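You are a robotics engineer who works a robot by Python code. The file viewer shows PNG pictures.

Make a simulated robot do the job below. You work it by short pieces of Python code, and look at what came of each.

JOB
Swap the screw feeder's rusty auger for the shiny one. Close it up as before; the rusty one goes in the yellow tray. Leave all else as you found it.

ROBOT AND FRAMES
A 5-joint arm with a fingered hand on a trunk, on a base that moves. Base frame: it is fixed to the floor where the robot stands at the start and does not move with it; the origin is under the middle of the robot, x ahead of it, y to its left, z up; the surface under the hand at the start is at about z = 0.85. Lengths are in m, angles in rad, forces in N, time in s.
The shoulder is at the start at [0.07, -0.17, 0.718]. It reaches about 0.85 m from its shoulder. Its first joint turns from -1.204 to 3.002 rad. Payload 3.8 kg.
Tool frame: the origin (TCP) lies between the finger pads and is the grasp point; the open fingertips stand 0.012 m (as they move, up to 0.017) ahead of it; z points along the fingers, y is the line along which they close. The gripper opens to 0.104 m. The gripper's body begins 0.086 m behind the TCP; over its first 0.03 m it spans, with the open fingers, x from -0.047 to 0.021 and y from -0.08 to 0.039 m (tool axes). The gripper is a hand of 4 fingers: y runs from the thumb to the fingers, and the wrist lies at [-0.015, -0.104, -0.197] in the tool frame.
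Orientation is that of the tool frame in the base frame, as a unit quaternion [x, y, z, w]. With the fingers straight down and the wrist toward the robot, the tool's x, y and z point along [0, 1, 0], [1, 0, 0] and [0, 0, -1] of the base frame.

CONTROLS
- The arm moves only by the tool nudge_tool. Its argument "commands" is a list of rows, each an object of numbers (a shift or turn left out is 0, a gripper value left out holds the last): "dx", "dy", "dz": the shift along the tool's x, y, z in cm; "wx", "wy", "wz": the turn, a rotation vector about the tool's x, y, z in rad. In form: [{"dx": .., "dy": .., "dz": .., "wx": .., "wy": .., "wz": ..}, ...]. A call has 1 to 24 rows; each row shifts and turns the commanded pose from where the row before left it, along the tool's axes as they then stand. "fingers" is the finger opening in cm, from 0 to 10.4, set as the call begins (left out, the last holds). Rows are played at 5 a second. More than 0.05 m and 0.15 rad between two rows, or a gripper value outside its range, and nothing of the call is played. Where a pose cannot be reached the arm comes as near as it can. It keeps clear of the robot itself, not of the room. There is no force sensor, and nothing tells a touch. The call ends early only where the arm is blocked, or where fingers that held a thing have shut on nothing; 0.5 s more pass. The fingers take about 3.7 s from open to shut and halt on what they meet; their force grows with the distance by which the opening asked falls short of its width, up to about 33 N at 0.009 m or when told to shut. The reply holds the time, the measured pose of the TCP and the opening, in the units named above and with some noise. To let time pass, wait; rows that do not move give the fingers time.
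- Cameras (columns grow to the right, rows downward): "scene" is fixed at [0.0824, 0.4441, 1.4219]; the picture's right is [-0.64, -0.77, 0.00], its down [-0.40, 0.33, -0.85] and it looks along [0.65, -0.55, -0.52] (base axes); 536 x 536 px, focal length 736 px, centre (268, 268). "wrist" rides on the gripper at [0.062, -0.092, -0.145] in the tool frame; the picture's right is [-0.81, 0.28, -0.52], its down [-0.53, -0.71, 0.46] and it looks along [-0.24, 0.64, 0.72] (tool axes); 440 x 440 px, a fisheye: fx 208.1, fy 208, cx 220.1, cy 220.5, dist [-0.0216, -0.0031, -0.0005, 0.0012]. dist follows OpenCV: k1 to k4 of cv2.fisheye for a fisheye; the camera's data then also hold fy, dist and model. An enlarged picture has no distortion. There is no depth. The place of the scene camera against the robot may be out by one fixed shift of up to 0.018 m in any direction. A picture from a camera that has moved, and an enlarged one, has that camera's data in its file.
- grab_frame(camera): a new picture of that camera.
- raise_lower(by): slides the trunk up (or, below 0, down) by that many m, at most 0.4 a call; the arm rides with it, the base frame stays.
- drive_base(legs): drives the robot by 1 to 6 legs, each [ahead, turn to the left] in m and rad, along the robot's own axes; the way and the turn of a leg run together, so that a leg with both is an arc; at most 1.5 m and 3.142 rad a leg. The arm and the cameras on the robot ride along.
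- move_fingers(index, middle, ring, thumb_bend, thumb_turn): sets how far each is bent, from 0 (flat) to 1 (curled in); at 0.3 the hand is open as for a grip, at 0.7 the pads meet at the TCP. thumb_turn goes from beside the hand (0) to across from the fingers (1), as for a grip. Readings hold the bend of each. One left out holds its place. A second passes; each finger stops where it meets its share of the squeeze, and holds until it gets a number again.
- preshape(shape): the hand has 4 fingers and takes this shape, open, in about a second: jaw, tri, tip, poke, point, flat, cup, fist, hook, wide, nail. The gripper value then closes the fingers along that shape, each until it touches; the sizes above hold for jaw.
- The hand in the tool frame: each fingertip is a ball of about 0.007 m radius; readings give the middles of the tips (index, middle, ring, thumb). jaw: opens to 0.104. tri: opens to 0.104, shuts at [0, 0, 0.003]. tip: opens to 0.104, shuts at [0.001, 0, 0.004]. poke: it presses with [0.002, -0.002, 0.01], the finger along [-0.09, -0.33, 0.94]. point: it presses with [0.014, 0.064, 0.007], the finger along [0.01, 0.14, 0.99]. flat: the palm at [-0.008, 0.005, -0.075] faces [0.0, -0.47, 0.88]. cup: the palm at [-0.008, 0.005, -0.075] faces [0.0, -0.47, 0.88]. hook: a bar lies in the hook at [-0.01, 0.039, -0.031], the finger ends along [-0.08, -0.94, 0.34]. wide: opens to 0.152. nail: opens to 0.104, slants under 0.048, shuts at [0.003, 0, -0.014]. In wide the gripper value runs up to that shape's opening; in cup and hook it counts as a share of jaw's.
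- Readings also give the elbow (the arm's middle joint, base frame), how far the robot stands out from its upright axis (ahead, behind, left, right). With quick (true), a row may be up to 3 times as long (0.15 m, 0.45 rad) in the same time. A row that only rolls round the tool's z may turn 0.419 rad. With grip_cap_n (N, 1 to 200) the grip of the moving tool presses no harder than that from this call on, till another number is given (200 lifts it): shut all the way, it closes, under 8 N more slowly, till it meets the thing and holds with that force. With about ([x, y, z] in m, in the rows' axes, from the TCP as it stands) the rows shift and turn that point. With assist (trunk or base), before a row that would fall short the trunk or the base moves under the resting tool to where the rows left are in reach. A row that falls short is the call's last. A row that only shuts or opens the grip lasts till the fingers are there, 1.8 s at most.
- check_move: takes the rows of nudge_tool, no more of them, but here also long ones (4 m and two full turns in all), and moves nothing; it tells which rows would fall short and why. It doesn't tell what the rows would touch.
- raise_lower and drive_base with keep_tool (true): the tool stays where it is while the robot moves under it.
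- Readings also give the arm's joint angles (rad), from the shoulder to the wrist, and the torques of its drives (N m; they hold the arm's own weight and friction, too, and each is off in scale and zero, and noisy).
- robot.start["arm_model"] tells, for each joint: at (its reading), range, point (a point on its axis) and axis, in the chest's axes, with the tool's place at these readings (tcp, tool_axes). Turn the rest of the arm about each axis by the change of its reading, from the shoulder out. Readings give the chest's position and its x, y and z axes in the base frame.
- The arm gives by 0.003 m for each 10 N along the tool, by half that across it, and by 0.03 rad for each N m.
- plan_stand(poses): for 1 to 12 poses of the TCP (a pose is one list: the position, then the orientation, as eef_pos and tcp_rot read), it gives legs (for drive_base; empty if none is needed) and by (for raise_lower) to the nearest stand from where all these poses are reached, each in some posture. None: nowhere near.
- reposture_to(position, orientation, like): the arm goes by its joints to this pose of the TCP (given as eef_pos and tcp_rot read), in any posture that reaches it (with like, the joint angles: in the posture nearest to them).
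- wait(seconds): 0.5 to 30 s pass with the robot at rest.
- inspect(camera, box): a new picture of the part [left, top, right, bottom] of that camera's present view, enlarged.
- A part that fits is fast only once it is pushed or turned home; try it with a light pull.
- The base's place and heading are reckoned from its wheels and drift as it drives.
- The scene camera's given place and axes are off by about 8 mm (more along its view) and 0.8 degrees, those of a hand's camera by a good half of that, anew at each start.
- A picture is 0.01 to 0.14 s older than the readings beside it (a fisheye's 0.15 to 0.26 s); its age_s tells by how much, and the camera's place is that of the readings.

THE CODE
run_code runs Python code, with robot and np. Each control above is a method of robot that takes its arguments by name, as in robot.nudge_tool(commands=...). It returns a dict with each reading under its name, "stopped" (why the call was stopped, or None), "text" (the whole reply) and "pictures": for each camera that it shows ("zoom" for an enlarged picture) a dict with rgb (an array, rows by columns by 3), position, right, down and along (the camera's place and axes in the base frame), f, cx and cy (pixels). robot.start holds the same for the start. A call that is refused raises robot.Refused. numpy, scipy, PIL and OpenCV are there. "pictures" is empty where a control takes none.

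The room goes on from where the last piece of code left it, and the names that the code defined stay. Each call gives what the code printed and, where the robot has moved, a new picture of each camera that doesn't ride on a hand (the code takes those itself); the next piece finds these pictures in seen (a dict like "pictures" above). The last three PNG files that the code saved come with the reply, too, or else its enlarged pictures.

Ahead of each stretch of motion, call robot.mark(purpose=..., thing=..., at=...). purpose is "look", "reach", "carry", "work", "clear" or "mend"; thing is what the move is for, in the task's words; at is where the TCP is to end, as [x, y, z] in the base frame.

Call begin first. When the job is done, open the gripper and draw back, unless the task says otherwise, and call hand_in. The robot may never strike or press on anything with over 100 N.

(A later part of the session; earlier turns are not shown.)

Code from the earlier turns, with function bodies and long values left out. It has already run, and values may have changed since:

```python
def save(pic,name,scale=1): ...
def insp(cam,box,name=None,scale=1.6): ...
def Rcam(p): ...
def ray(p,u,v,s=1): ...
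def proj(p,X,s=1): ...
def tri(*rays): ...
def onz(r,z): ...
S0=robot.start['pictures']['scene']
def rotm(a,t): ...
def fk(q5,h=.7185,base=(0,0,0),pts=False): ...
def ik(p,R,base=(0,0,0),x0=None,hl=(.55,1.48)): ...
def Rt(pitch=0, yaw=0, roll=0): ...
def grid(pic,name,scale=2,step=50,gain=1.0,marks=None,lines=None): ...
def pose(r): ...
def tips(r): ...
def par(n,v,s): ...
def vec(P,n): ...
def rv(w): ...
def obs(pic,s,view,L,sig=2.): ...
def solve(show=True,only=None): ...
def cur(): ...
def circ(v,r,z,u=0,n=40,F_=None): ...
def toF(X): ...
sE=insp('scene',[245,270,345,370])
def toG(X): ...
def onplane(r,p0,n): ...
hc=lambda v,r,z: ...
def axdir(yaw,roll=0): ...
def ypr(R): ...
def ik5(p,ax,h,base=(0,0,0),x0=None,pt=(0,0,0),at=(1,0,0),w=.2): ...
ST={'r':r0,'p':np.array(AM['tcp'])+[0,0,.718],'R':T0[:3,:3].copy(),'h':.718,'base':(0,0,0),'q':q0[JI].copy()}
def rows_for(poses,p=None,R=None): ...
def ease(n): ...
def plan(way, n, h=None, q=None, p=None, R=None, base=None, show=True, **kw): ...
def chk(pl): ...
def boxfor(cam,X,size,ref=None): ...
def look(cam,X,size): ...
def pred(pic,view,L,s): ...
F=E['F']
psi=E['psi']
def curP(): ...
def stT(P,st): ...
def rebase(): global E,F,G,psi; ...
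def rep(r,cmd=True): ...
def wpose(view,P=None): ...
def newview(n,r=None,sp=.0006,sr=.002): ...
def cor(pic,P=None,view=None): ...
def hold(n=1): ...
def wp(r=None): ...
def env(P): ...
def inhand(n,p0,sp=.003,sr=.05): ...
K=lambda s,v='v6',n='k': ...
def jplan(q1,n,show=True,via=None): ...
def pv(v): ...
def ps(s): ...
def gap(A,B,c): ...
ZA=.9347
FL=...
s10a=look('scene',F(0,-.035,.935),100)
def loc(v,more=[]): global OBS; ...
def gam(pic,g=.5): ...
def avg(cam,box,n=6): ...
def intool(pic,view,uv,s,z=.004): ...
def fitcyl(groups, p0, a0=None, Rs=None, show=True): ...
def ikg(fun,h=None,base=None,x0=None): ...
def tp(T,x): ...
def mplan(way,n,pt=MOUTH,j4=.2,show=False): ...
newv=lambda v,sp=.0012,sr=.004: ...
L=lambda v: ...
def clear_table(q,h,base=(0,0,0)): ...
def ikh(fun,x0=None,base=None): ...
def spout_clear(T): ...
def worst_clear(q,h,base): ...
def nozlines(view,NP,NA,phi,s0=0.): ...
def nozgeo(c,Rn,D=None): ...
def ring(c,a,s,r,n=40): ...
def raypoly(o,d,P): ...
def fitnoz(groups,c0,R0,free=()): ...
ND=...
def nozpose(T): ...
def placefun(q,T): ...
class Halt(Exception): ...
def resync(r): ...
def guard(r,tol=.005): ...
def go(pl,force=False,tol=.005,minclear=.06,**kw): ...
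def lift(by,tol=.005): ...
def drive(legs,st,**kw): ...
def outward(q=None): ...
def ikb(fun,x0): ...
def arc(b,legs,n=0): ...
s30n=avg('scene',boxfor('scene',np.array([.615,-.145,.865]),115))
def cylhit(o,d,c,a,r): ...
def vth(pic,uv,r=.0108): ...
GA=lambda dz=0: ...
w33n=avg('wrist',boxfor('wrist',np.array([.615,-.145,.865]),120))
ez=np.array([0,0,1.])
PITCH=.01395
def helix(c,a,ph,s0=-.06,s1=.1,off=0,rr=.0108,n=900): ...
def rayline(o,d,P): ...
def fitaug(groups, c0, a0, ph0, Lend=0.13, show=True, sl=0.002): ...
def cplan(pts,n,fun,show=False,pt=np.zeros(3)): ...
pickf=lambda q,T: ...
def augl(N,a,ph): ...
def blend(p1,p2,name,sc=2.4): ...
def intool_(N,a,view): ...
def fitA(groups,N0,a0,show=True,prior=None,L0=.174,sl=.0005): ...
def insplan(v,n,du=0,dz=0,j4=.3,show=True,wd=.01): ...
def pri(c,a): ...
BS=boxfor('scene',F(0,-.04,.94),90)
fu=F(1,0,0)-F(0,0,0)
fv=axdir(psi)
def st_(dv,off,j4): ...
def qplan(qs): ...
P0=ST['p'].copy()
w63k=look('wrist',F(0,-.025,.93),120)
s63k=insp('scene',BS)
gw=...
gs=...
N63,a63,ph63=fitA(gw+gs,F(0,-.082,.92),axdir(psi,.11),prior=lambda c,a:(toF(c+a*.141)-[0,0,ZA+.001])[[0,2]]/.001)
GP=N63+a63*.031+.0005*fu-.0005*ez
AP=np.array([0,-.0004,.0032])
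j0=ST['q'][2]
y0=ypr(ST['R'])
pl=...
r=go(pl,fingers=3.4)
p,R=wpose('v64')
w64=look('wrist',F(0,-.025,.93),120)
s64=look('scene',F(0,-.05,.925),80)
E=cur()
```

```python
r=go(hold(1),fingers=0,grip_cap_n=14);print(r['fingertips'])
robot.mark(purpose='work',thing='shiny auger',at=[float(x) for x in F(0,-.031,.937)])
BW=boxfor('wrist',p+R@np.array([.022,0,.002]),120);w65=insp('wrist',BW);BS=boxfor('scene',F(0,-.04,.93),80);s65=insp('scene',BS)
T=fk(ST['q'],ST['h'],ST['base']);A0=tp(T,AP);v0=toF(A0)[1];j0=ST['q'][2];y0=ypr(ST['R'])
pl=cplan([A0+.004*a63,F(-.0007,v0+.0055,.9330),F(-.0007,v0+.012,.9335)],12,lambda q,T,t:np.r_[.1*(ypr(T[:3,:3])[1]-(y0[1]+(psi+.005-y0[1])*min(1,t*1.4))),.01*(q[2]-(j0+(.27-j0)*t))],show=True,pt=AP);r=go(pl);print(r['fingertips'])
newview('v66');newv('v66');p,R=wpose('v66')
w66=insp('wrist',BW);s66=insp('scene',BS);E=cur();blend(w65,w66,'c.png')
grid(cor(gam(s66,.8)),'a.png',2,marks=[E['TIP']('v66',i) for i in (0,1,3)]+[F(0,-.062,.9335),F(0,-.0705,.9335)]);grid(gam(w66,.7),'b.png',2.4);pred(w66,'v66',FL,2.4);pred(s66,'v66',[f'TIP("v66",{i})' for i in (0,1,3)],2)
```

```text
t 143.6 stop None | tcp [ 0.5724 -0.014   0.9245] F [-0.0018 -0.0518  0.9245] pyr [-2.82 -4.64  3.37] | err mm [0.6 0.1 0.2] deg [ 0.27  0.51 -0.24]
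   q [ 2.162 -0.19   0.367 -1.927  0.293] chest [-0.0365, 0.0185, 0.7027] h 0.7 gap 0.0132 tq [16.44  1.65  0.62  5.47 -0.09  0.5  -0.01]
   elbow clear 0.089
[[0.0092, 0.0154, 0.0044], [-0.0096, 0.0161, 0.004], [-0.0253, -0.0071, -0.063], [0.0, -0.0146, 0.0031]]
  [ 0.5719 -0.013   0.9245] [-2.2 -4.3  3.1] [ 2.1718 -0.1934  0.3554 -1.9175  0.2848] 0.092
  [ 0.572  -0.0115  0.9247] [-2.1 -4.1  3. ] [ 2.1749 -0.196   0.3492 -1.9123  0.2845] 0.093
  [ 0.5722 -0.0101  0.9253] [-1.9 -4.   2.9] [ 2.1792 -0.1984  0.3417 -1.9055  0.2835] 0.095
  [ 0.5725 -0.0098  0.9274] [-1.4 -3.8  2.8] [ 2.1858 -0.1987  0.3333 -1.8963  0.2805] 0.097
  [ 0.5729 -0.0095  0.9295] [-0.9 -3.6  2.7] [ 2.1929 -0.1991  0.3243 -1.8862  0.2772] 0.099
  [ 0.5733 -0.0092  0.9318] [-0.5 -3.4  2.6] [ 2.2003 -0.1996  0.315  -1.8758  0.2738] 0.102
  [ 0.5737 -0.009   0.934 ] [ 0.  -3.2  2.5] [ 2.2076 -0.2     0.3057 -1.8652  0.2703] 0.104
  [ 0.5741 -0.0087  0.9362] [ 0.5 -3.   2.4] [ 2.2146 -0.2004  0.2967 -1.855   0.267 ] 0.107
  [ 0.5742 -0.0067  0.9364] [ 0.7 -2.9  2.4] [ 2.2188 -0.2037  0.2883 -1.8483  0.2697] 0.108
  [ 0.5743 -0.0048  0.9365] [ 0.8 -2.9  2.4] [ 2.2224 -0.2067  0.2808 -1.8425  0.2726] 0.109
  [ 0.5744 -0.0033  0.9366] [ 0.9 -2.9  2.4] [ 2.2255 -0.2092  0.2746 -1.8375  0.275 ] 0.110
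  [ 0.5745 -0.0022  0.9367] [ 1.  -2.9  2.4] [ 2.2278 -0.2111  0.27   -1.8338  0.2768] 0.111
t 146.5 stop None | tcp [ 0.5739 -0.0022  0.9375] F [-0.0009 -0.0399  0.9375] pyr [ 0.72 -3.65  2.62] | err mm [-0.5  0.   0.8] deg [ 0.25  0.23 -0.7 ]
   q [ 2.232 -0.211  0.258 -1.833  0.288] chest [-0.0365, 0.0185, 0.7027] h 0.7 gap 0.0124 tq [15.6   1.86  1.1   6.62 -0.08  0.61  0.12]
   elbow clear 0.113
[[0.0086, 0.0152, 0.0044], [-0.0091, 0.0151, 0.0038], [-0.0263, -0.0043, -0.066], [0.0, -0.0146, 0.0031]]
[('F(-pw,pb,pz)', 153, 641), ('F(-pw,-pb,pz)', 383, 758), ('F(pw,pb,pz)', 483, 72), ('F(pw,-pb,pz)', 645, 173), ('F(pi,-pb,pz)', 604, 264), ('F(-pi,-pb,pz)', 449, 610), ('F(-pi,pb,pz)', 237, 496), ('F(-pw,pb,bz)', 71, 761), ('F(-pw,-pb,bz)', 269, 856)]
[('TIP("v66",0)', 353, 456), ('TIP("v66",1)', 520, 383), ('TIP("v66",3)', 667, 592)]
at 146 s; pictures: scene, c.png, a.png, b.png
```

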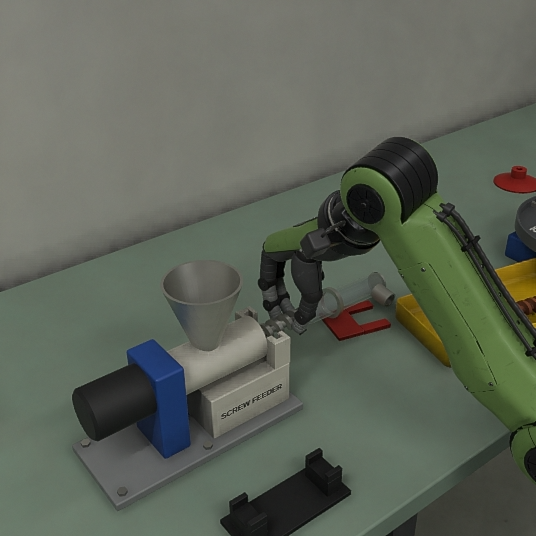

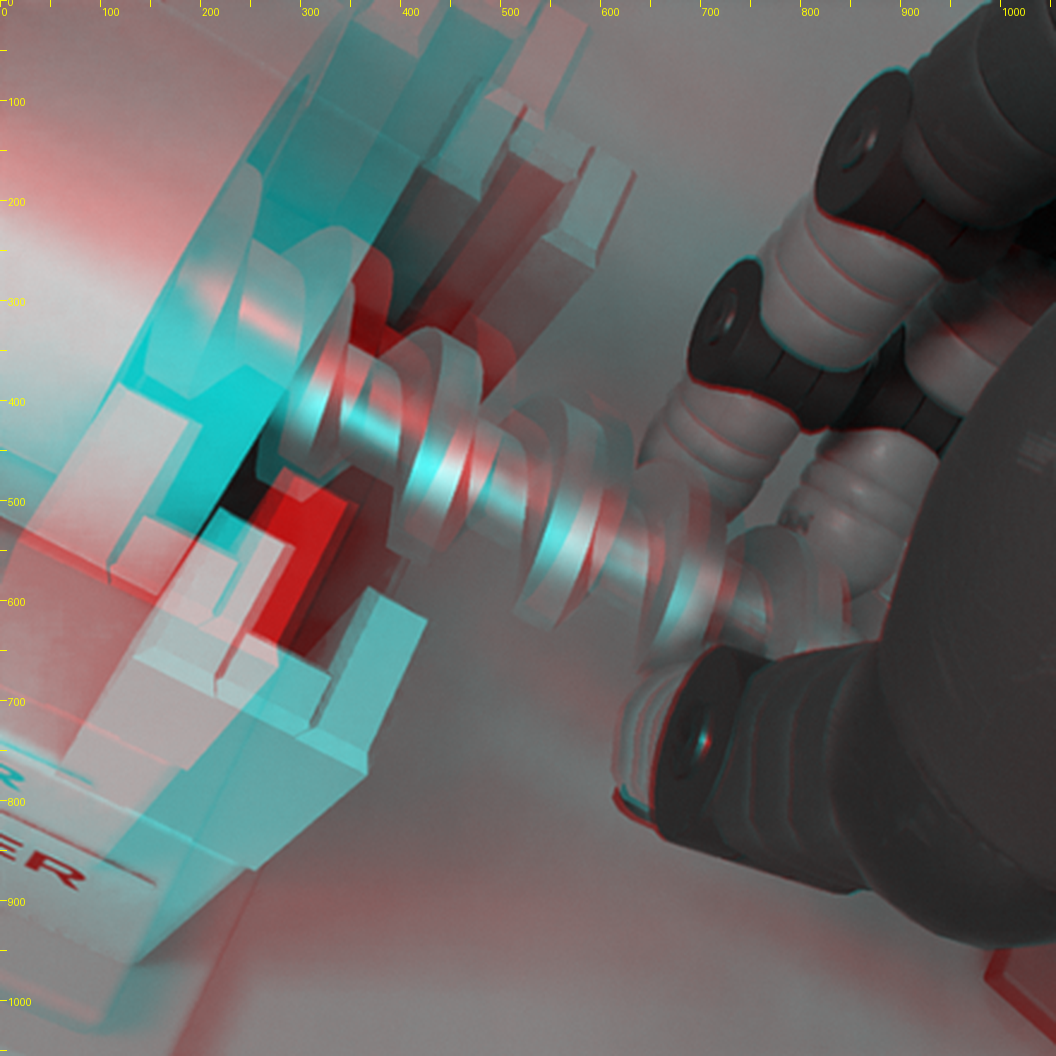

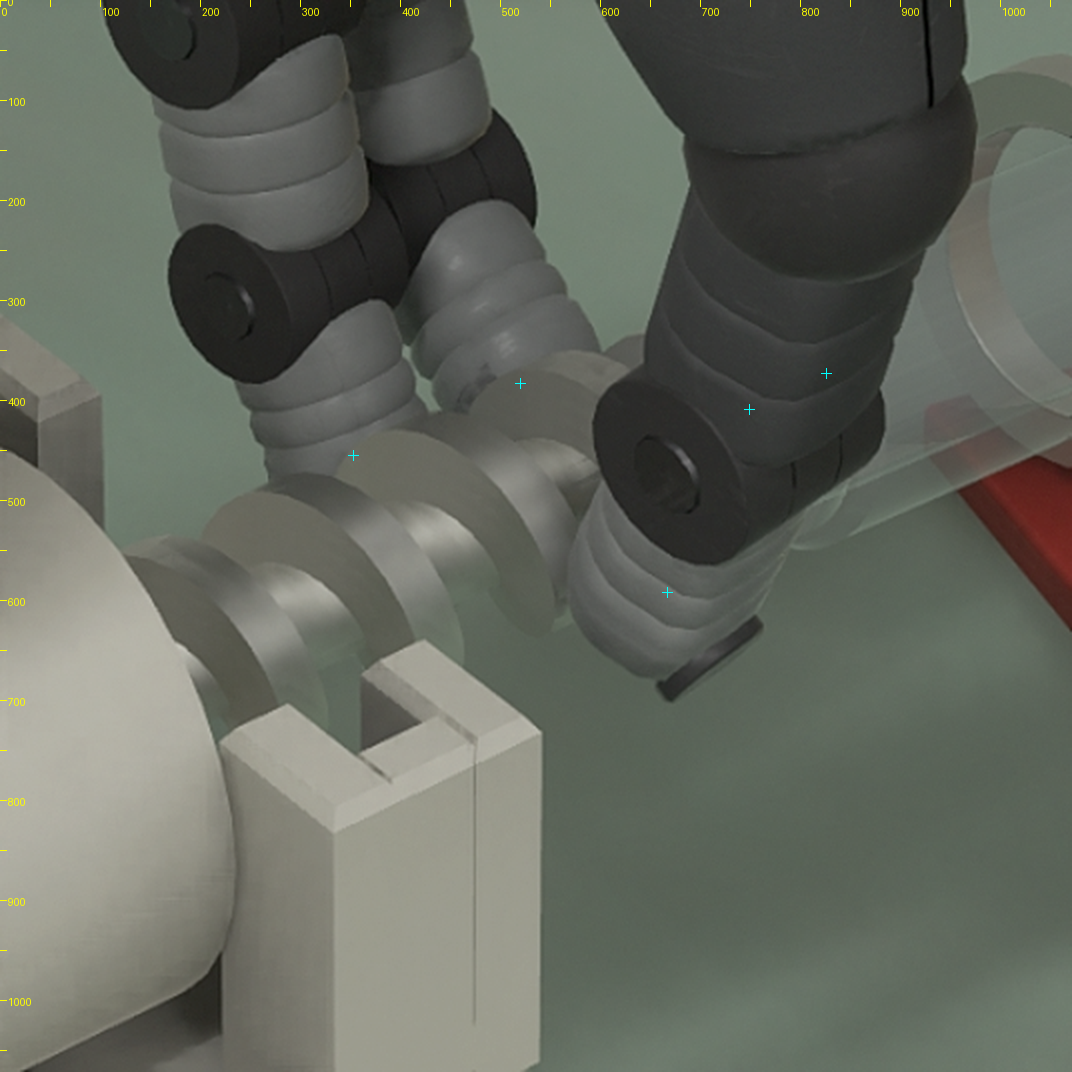

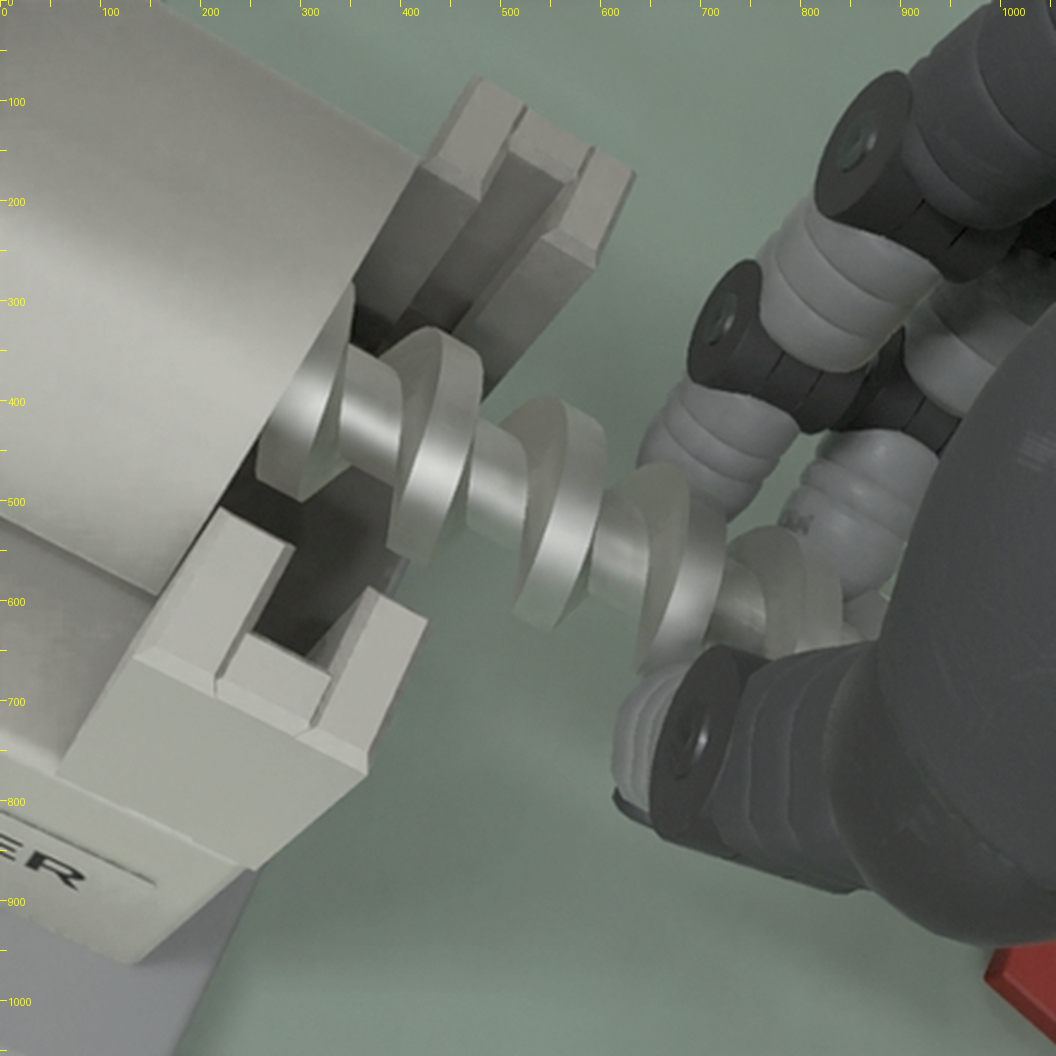

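```python
T=fk(ST['q'],ST['h'],ST['base']);A0=tp(T,AP);y0=ypr(ST['R'])
pl=cplan([A0+.0122*fv],6,lambda q,T,t:np.r_[.1*(ypr(T[:3,:3])[1]-y0[1]),.05*(ypr(T[:3,:3])[2]-y0[2])],show=True,pt=AP);r=go(pl,tol=.007);print(r['fingertips'])
newview('v67');newv('v67');p,R=wpose('v67')
w67=insp('wrist',BW);s67=insp('scene',BS);E=cur();blend(w66,w67,'c.png')
grid(cor(gam(s67,.8)),'a.png',2,marks=[E['TIP']('v67',i) for i in (0,1,3)]);grid(gam(w67,.7),'b.png',2.4);pred(w67,'v67',FL,2.4);pred(s67,'v67',[f'TIP("v67",{i})' for i in (0,1,3)],2)
```

```text
[ 0.5745 -0.0007  0.9367] [ 1.1 -2.9  2.4] [ 2.2298 -0.2134  0.2656 -1.83    0.2792] 0.112
  [0.5747 0.0014 0.9367] [ 1.2 -2.9  2.4] [ 2.2328 -0.2169  0.2592 -1.8243  0.2827] 0.113
  [0.5748 0.0039 0.9367] [ 1.3 -2.9  2.4] [ 2.2364 -0.221   0.2516 -1.8176  0.2867] 0.114
  [0.5749 0.0064 0.9367] [ 1.5 -2.9  2.4] [ 2.24   -0.225   0.2438 -1.8108  0.2908] 0.116
  [0.575  0.0085 0.9367] [ 1.6 -2.9  2.4] [ 2.2432 -0.2285  0.237  -1.8048  0.2943] 0.117
  [0.5751 0.01   0.9367] [ 1.7 -2.9  2.4] [ 2.2454 -0.2309  0.2323 -1.8005  0.2967] 0.118
t 148.5 stop None | tcp [0.5759 0.0101 0.9366] F [ 0.0004 -0.0275  0.9366] pyr [ 1.54 -3.63  2.48] | err mm [ 0.8  0.1 -0.1] deg [ 0.12  0.19 -0.69]
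   q [ 2.262 -0.232  0.192 -1.78   0.305] chest [-0.0365, 0.0183, 0.7027] h 0.7 gap 0.0124 tq [15.83  1.28  0.65  6.06 -0.08  0.81  0.17]
   elbow clear 0.123
[[0.0088, 0.0143, 0.0053], [-0.0091, 0.0151, 0.0038], [-0.0263, -0.0043, -0.066], [0.0, -0.0146, 0.0031]]
[('F(-pw,pb,pz)', 293, 720), ('F(-pw,-pb,pz)', 517, 833), ('F(pw,pb,pz)', 580, 138), ('F(pw,-pb,pz)', 738, 236), ('F(pi,-pb,pz)', 703, 329), ('F(-pi,-pb,pz)', 573, 682), ('F(-pi,pb,pz)', 366, 571), ('F(-pw,pb,bz)', 187, 831), ('F(-pw,-pb,bz)', 380, 924)]
[('TIP("v67",0)', 230, 524), ('TIP("v67",1)', 395, 435), ('TIP("v67",3)', 539, 652)]
at 148 s; pictures: scene, c.png, a.png, b.png
```

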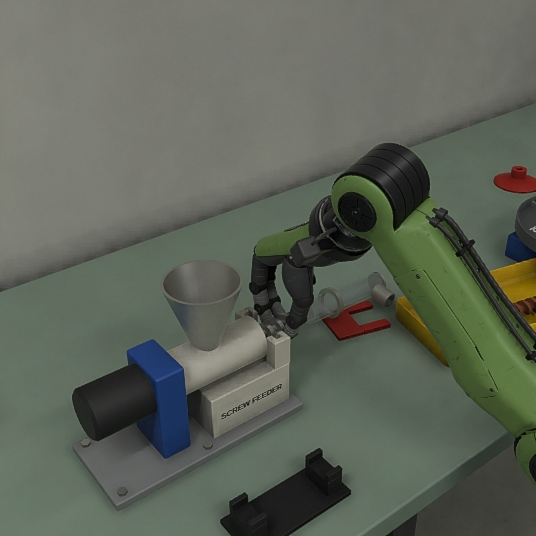

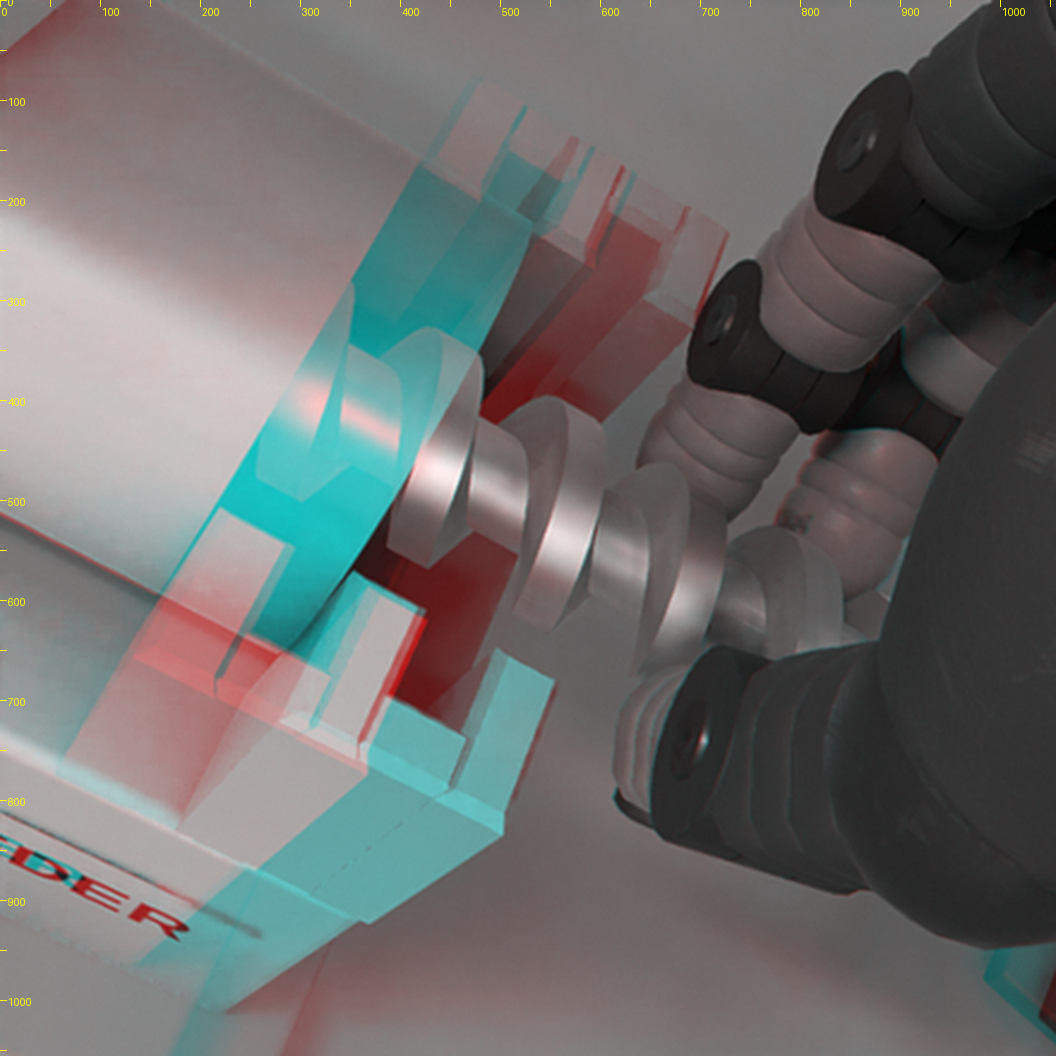

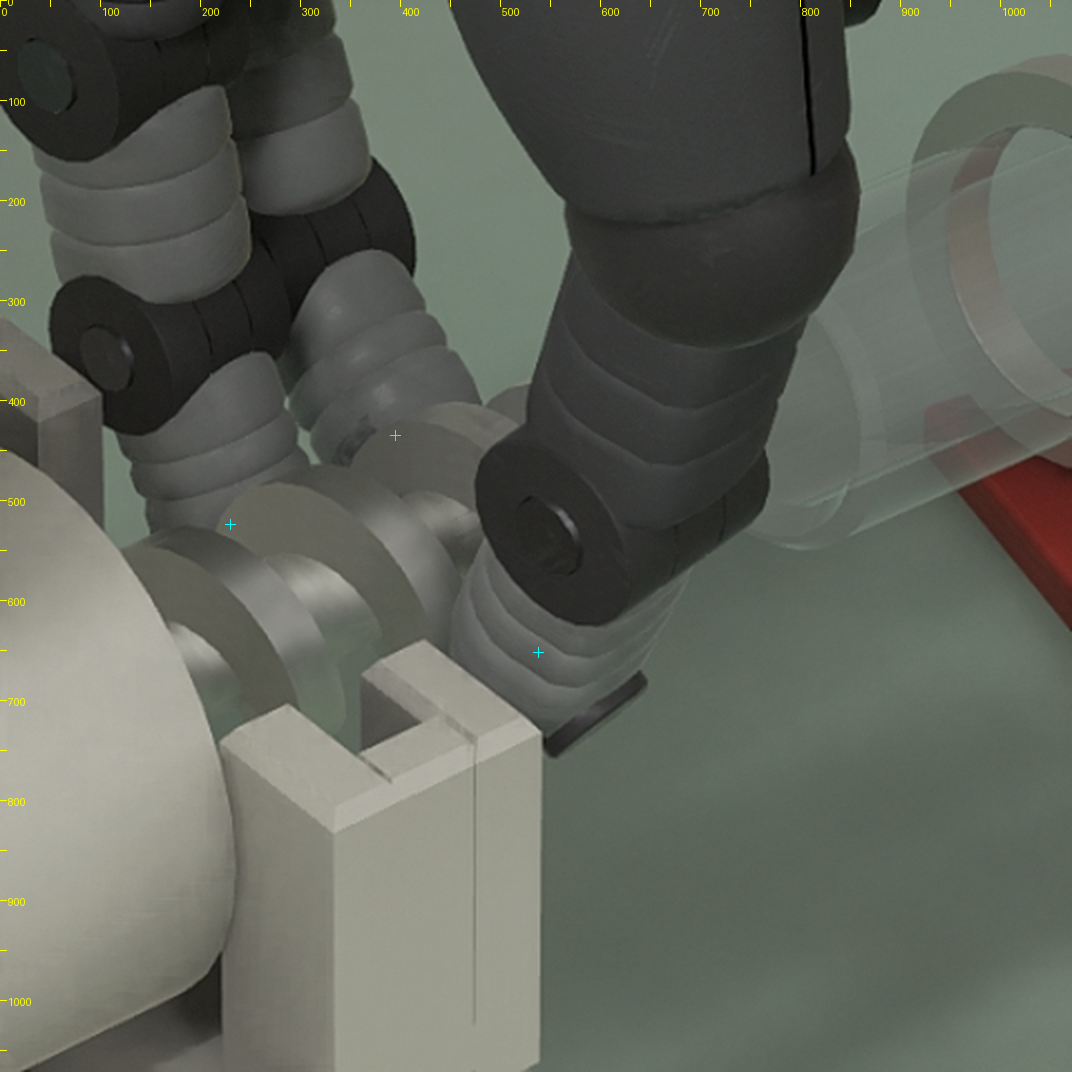

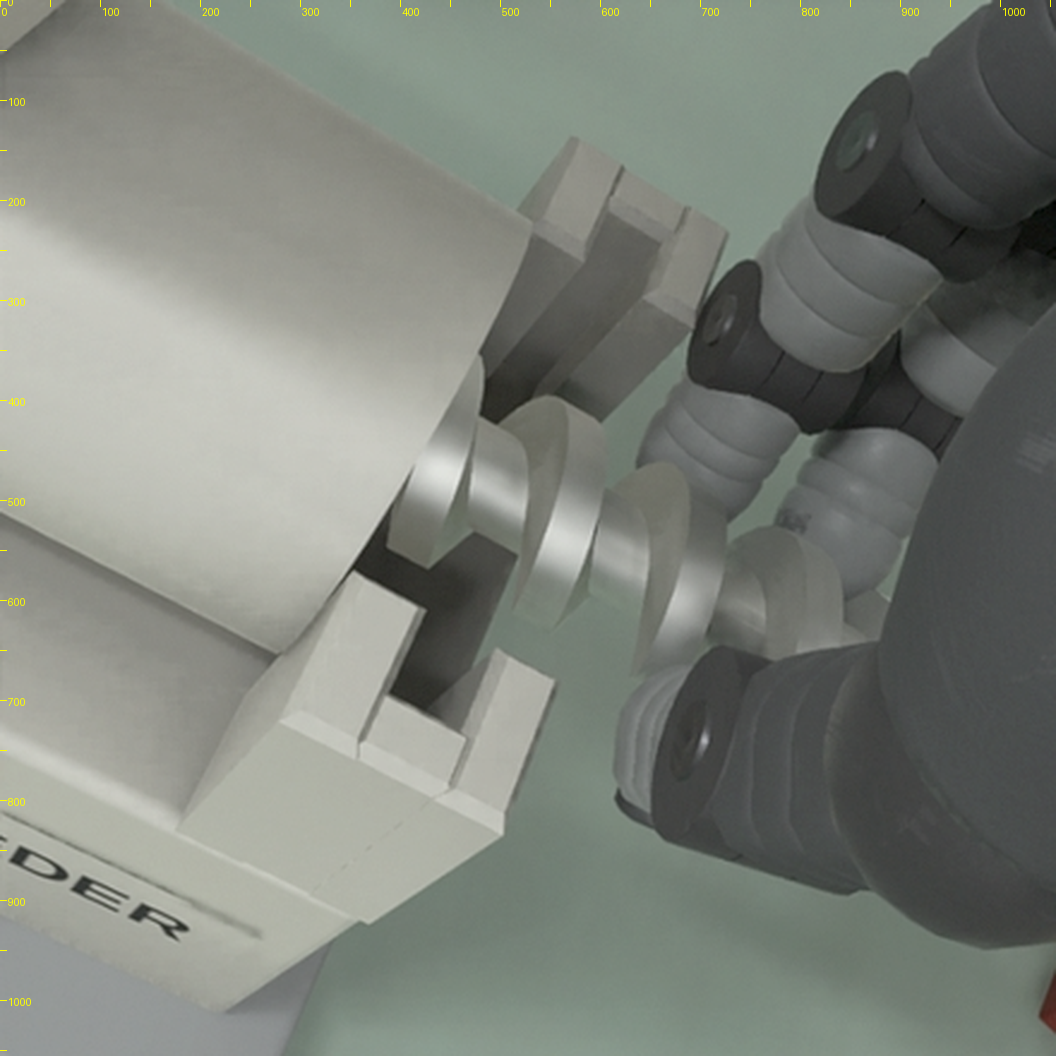

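```python
pics={k:v for k,v in list(globals().items()) if isinstance(v,dict) and 'rgb' in v and 'position' in v}
X=F(0,-.06,.933)
for k,v in list(pics.items())[:70]:
    if np.linalg.norm(np.array(v['position'])-S0['position'])<.1:
        uv=proj(cor(v),X)[0];print(k,round(v['f']),uv.round(0) if (0<uv).all() and (uv<536).all() else '-',end='; ')
```

```text
z1 3036 [349. 245.]; z2 2322 -; zs1 1462 [485. 138.]; zs2 1716 -; S0 736 [305. 315.]; sA 3036 [134. 324.]; sB 3947 [480. 212.]; sC 3289 -; sD 2924 -; s 736 [305. 315.]; sE 3947 [319. 239.]; sF 4385 -; sG 4385 -; sH 2014 -; s1a 3947 [346. 442.]; s2a 4385 [527. 355.]; s3a 4385 [533. 349.]; pic 3588 -; s4a 4385 [527. 361.]; s5a 4385 [527. 361.]; s6a 3588 [480. 397.]; s6b 7893 -; sT 4385 -; sJ 2819 -; s7a 4385 -; s8a 4385 -; s9a 4385 -; s10a 3947 [362. 233.]; s11a 3947 [362. 233.]; s12a 3289 [302. 261.]; sR 2322 -; s12b 4933 [365. 238.]; s13a 3036 [241. 274.]; s14a 3036 [241. 274.]; s15a 3036 [241. 274.]; s16a 3036 [241. 274.]; s17a 3036 [241. 274.]; s18a 3036 [241. 274.];
at 148 s; pictures: none, as the robot has not moved
```

```python
MK=[F(0,v,.934) for v in (-.05,-.06,-.07,-.08)]
grid(cor(gam(sE,.8)),'a.png',2,gain=1.2,marks=MK);grid(cor(gam(s10a,.8)),'b.png',2,gain=1.2,marks=MK)
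```

```text
at 148 s; pictures: a.png, b.png
```

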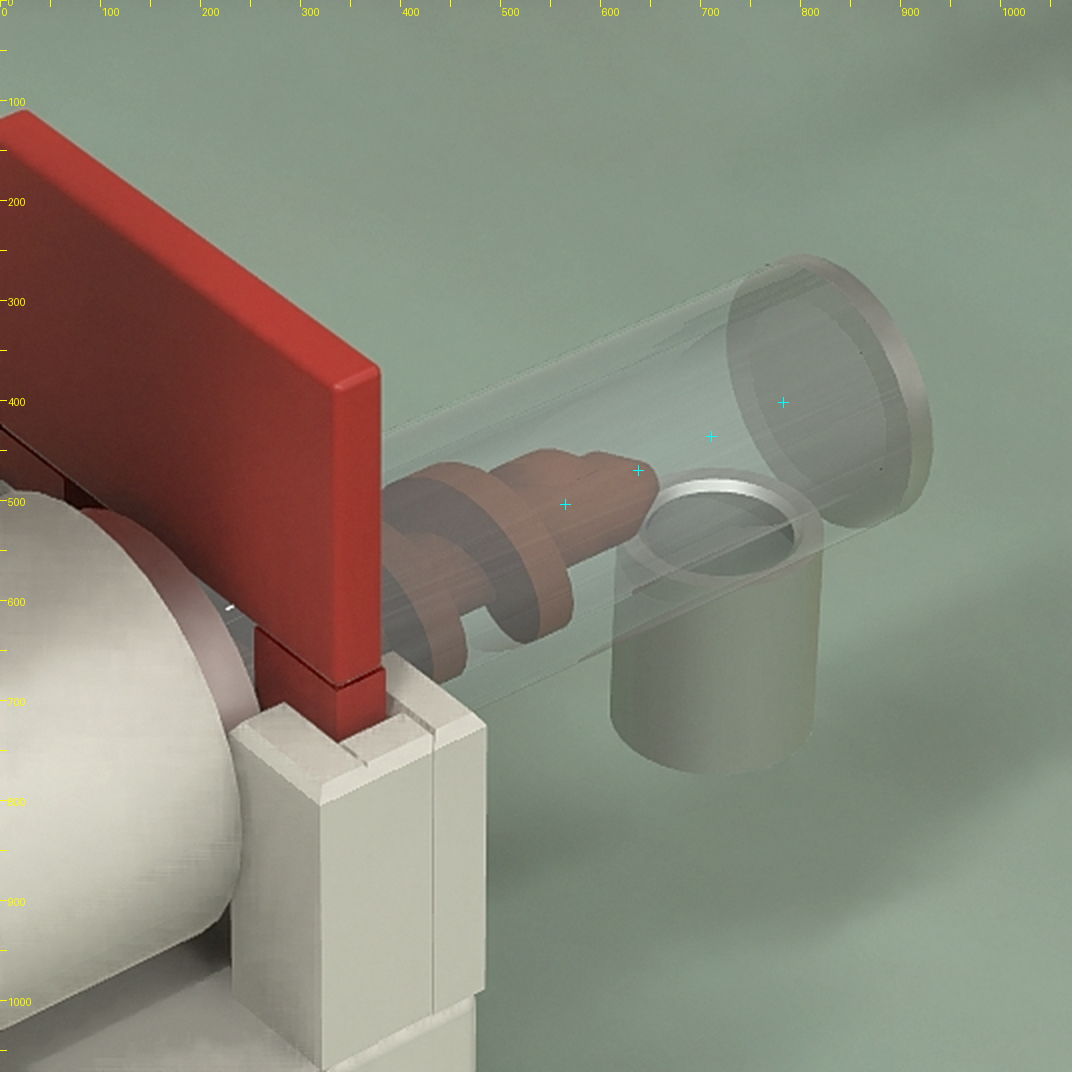

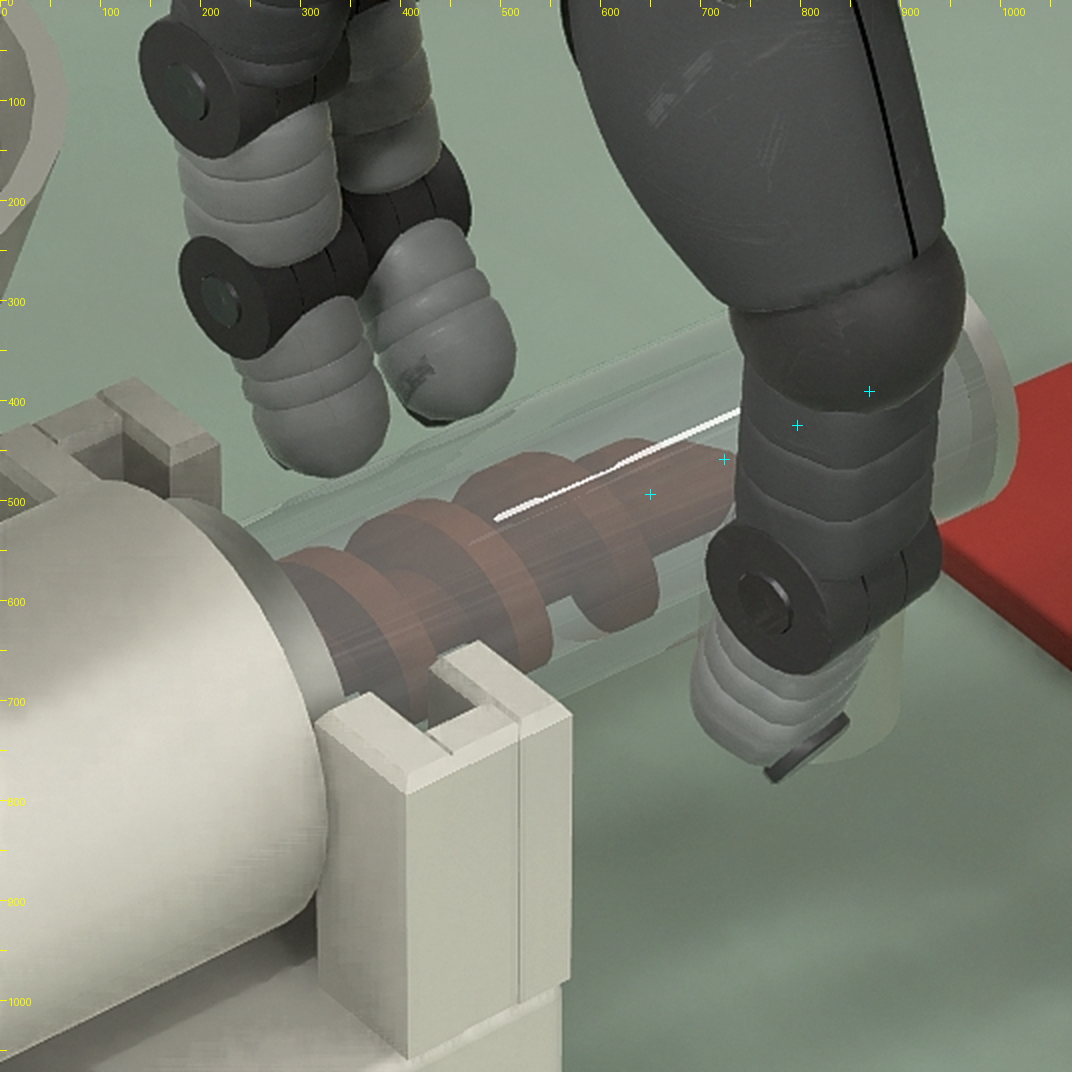

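```python
robot.mark(purpose='clear',thing='shiny auger',at=[float(x) for x in F(0,-.035,.965)])
r=go(hold(1),fingers=4.4);print(r['fingertips']);print(ND)
gn=[(s30n,'v30',2,dict(f0=[(230,460),(313,366),(443,535),(368,645),(400,422)],f1=[(345,355),(430,410),(473,525)],mouth=[(52,570),(197,620),(150,697)],cap=[(840,253),(870,330)],t=[(150,463),(500,322),(700,238),(260,657),(600,511),(700,466)],s1=[(956,437),(935,414),(846,520),(865,545),(920,509)],sp=[(870,355),(920,395),(770,473),(820,512)])),
 (w33n,'v33',2.4,dict(t=[(450,247),(700,378),(400,378),(650,503)],f0=[(469,425),(545,281)],f1=[(587,315),(508,452)]))]
NC,NR,_=fitnoz(gn,np.array([.63,-.115,.877]),Rt(np.radians(-80),-.1,.09))
def nozl(c,Rn): return list(nozgeo(c,Rn)[0].values())
grid(cor(s30n),'a.png',2,gain=1.3,lines=nozl(NC,NR));grid(cor(w33n,view='v33'),'b.png',2.4,gain=1.3,lines=nozl(NC,NR))
for t in (.042,0,-.0495,-.082,-.095): print(t,NC+NR[:,0]*t)
```

```text
t 150.0 stop None | tcp [0.5749 0.0099 0.9371] F [-0.0006 -0.0277  0.9371] pyr [ 1.3  -3.47  2.55] | err mm [-0.2 -0.1  0.4] deg [ 0.2   0.43 -0.52]
   q [ 2.255 -0.232  0.206 -1.787  0.307] chest [-0.0366, 0.0185, 0.7027] h 0.7 gap 0.0445 tq [14.57  2.57  1.14  5.5  -0.04  0.44  0.03]
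   elbow clear 0.121
[[0.0093, 0.0286, 0.0036], [-0.0083, 0.0285, 0.0039], [-0.0246, -0.0075, -0.0551], [0.0003, -0.0298, 0.003]]
{'sm': 0.0419, 'rm': 0.0133, 'rf': np.float64(0.02011822352065397), 'tf': np.float64(0.0058095474774146755), 'sc': np.float64(-0.09539404673324742), 'ss': np.float64(-0.08184299042958804), 'd0': np.float64(0.011588370716214475), 'd1': np.float64(0.03571869985702596), 'rs': np.float64(0.011069108797193987), 'rt': 0.015}
flange [ 0.6282 -0.1177  0.8761] F [ 0.0598 -0.1522  0.8761] spin,yaw,roll [-79.1    1.41   6.25] {} res [ 0.4  0.2 -0.3 -0.1 -0.1  0.1 -0.  -0.2  0.2  0.5  0.4  0.6  0.6  0.5 -0.1  0.1 -0.5  0.2  0.2 -0.4  0.5  0.7  0.1 -0.1  0.  -0.1  0.  -0.  -0.3 -0.2  0.3
  0.6  0.   0.   0.6  0.7]
0.042 [ 0.6272 -0.076   0.8807]
0 [ 0.6282 -0.1177  0.8761]
-0.0495 [ 0.6294 -0.1669  0.8707]
-0.082 [ 0.6302 -0.1992  0.8672]
-0.095 [ 0.6305 -0.2121  0.8658]
at 150 s; pictures: scene, a.png, b.png
```

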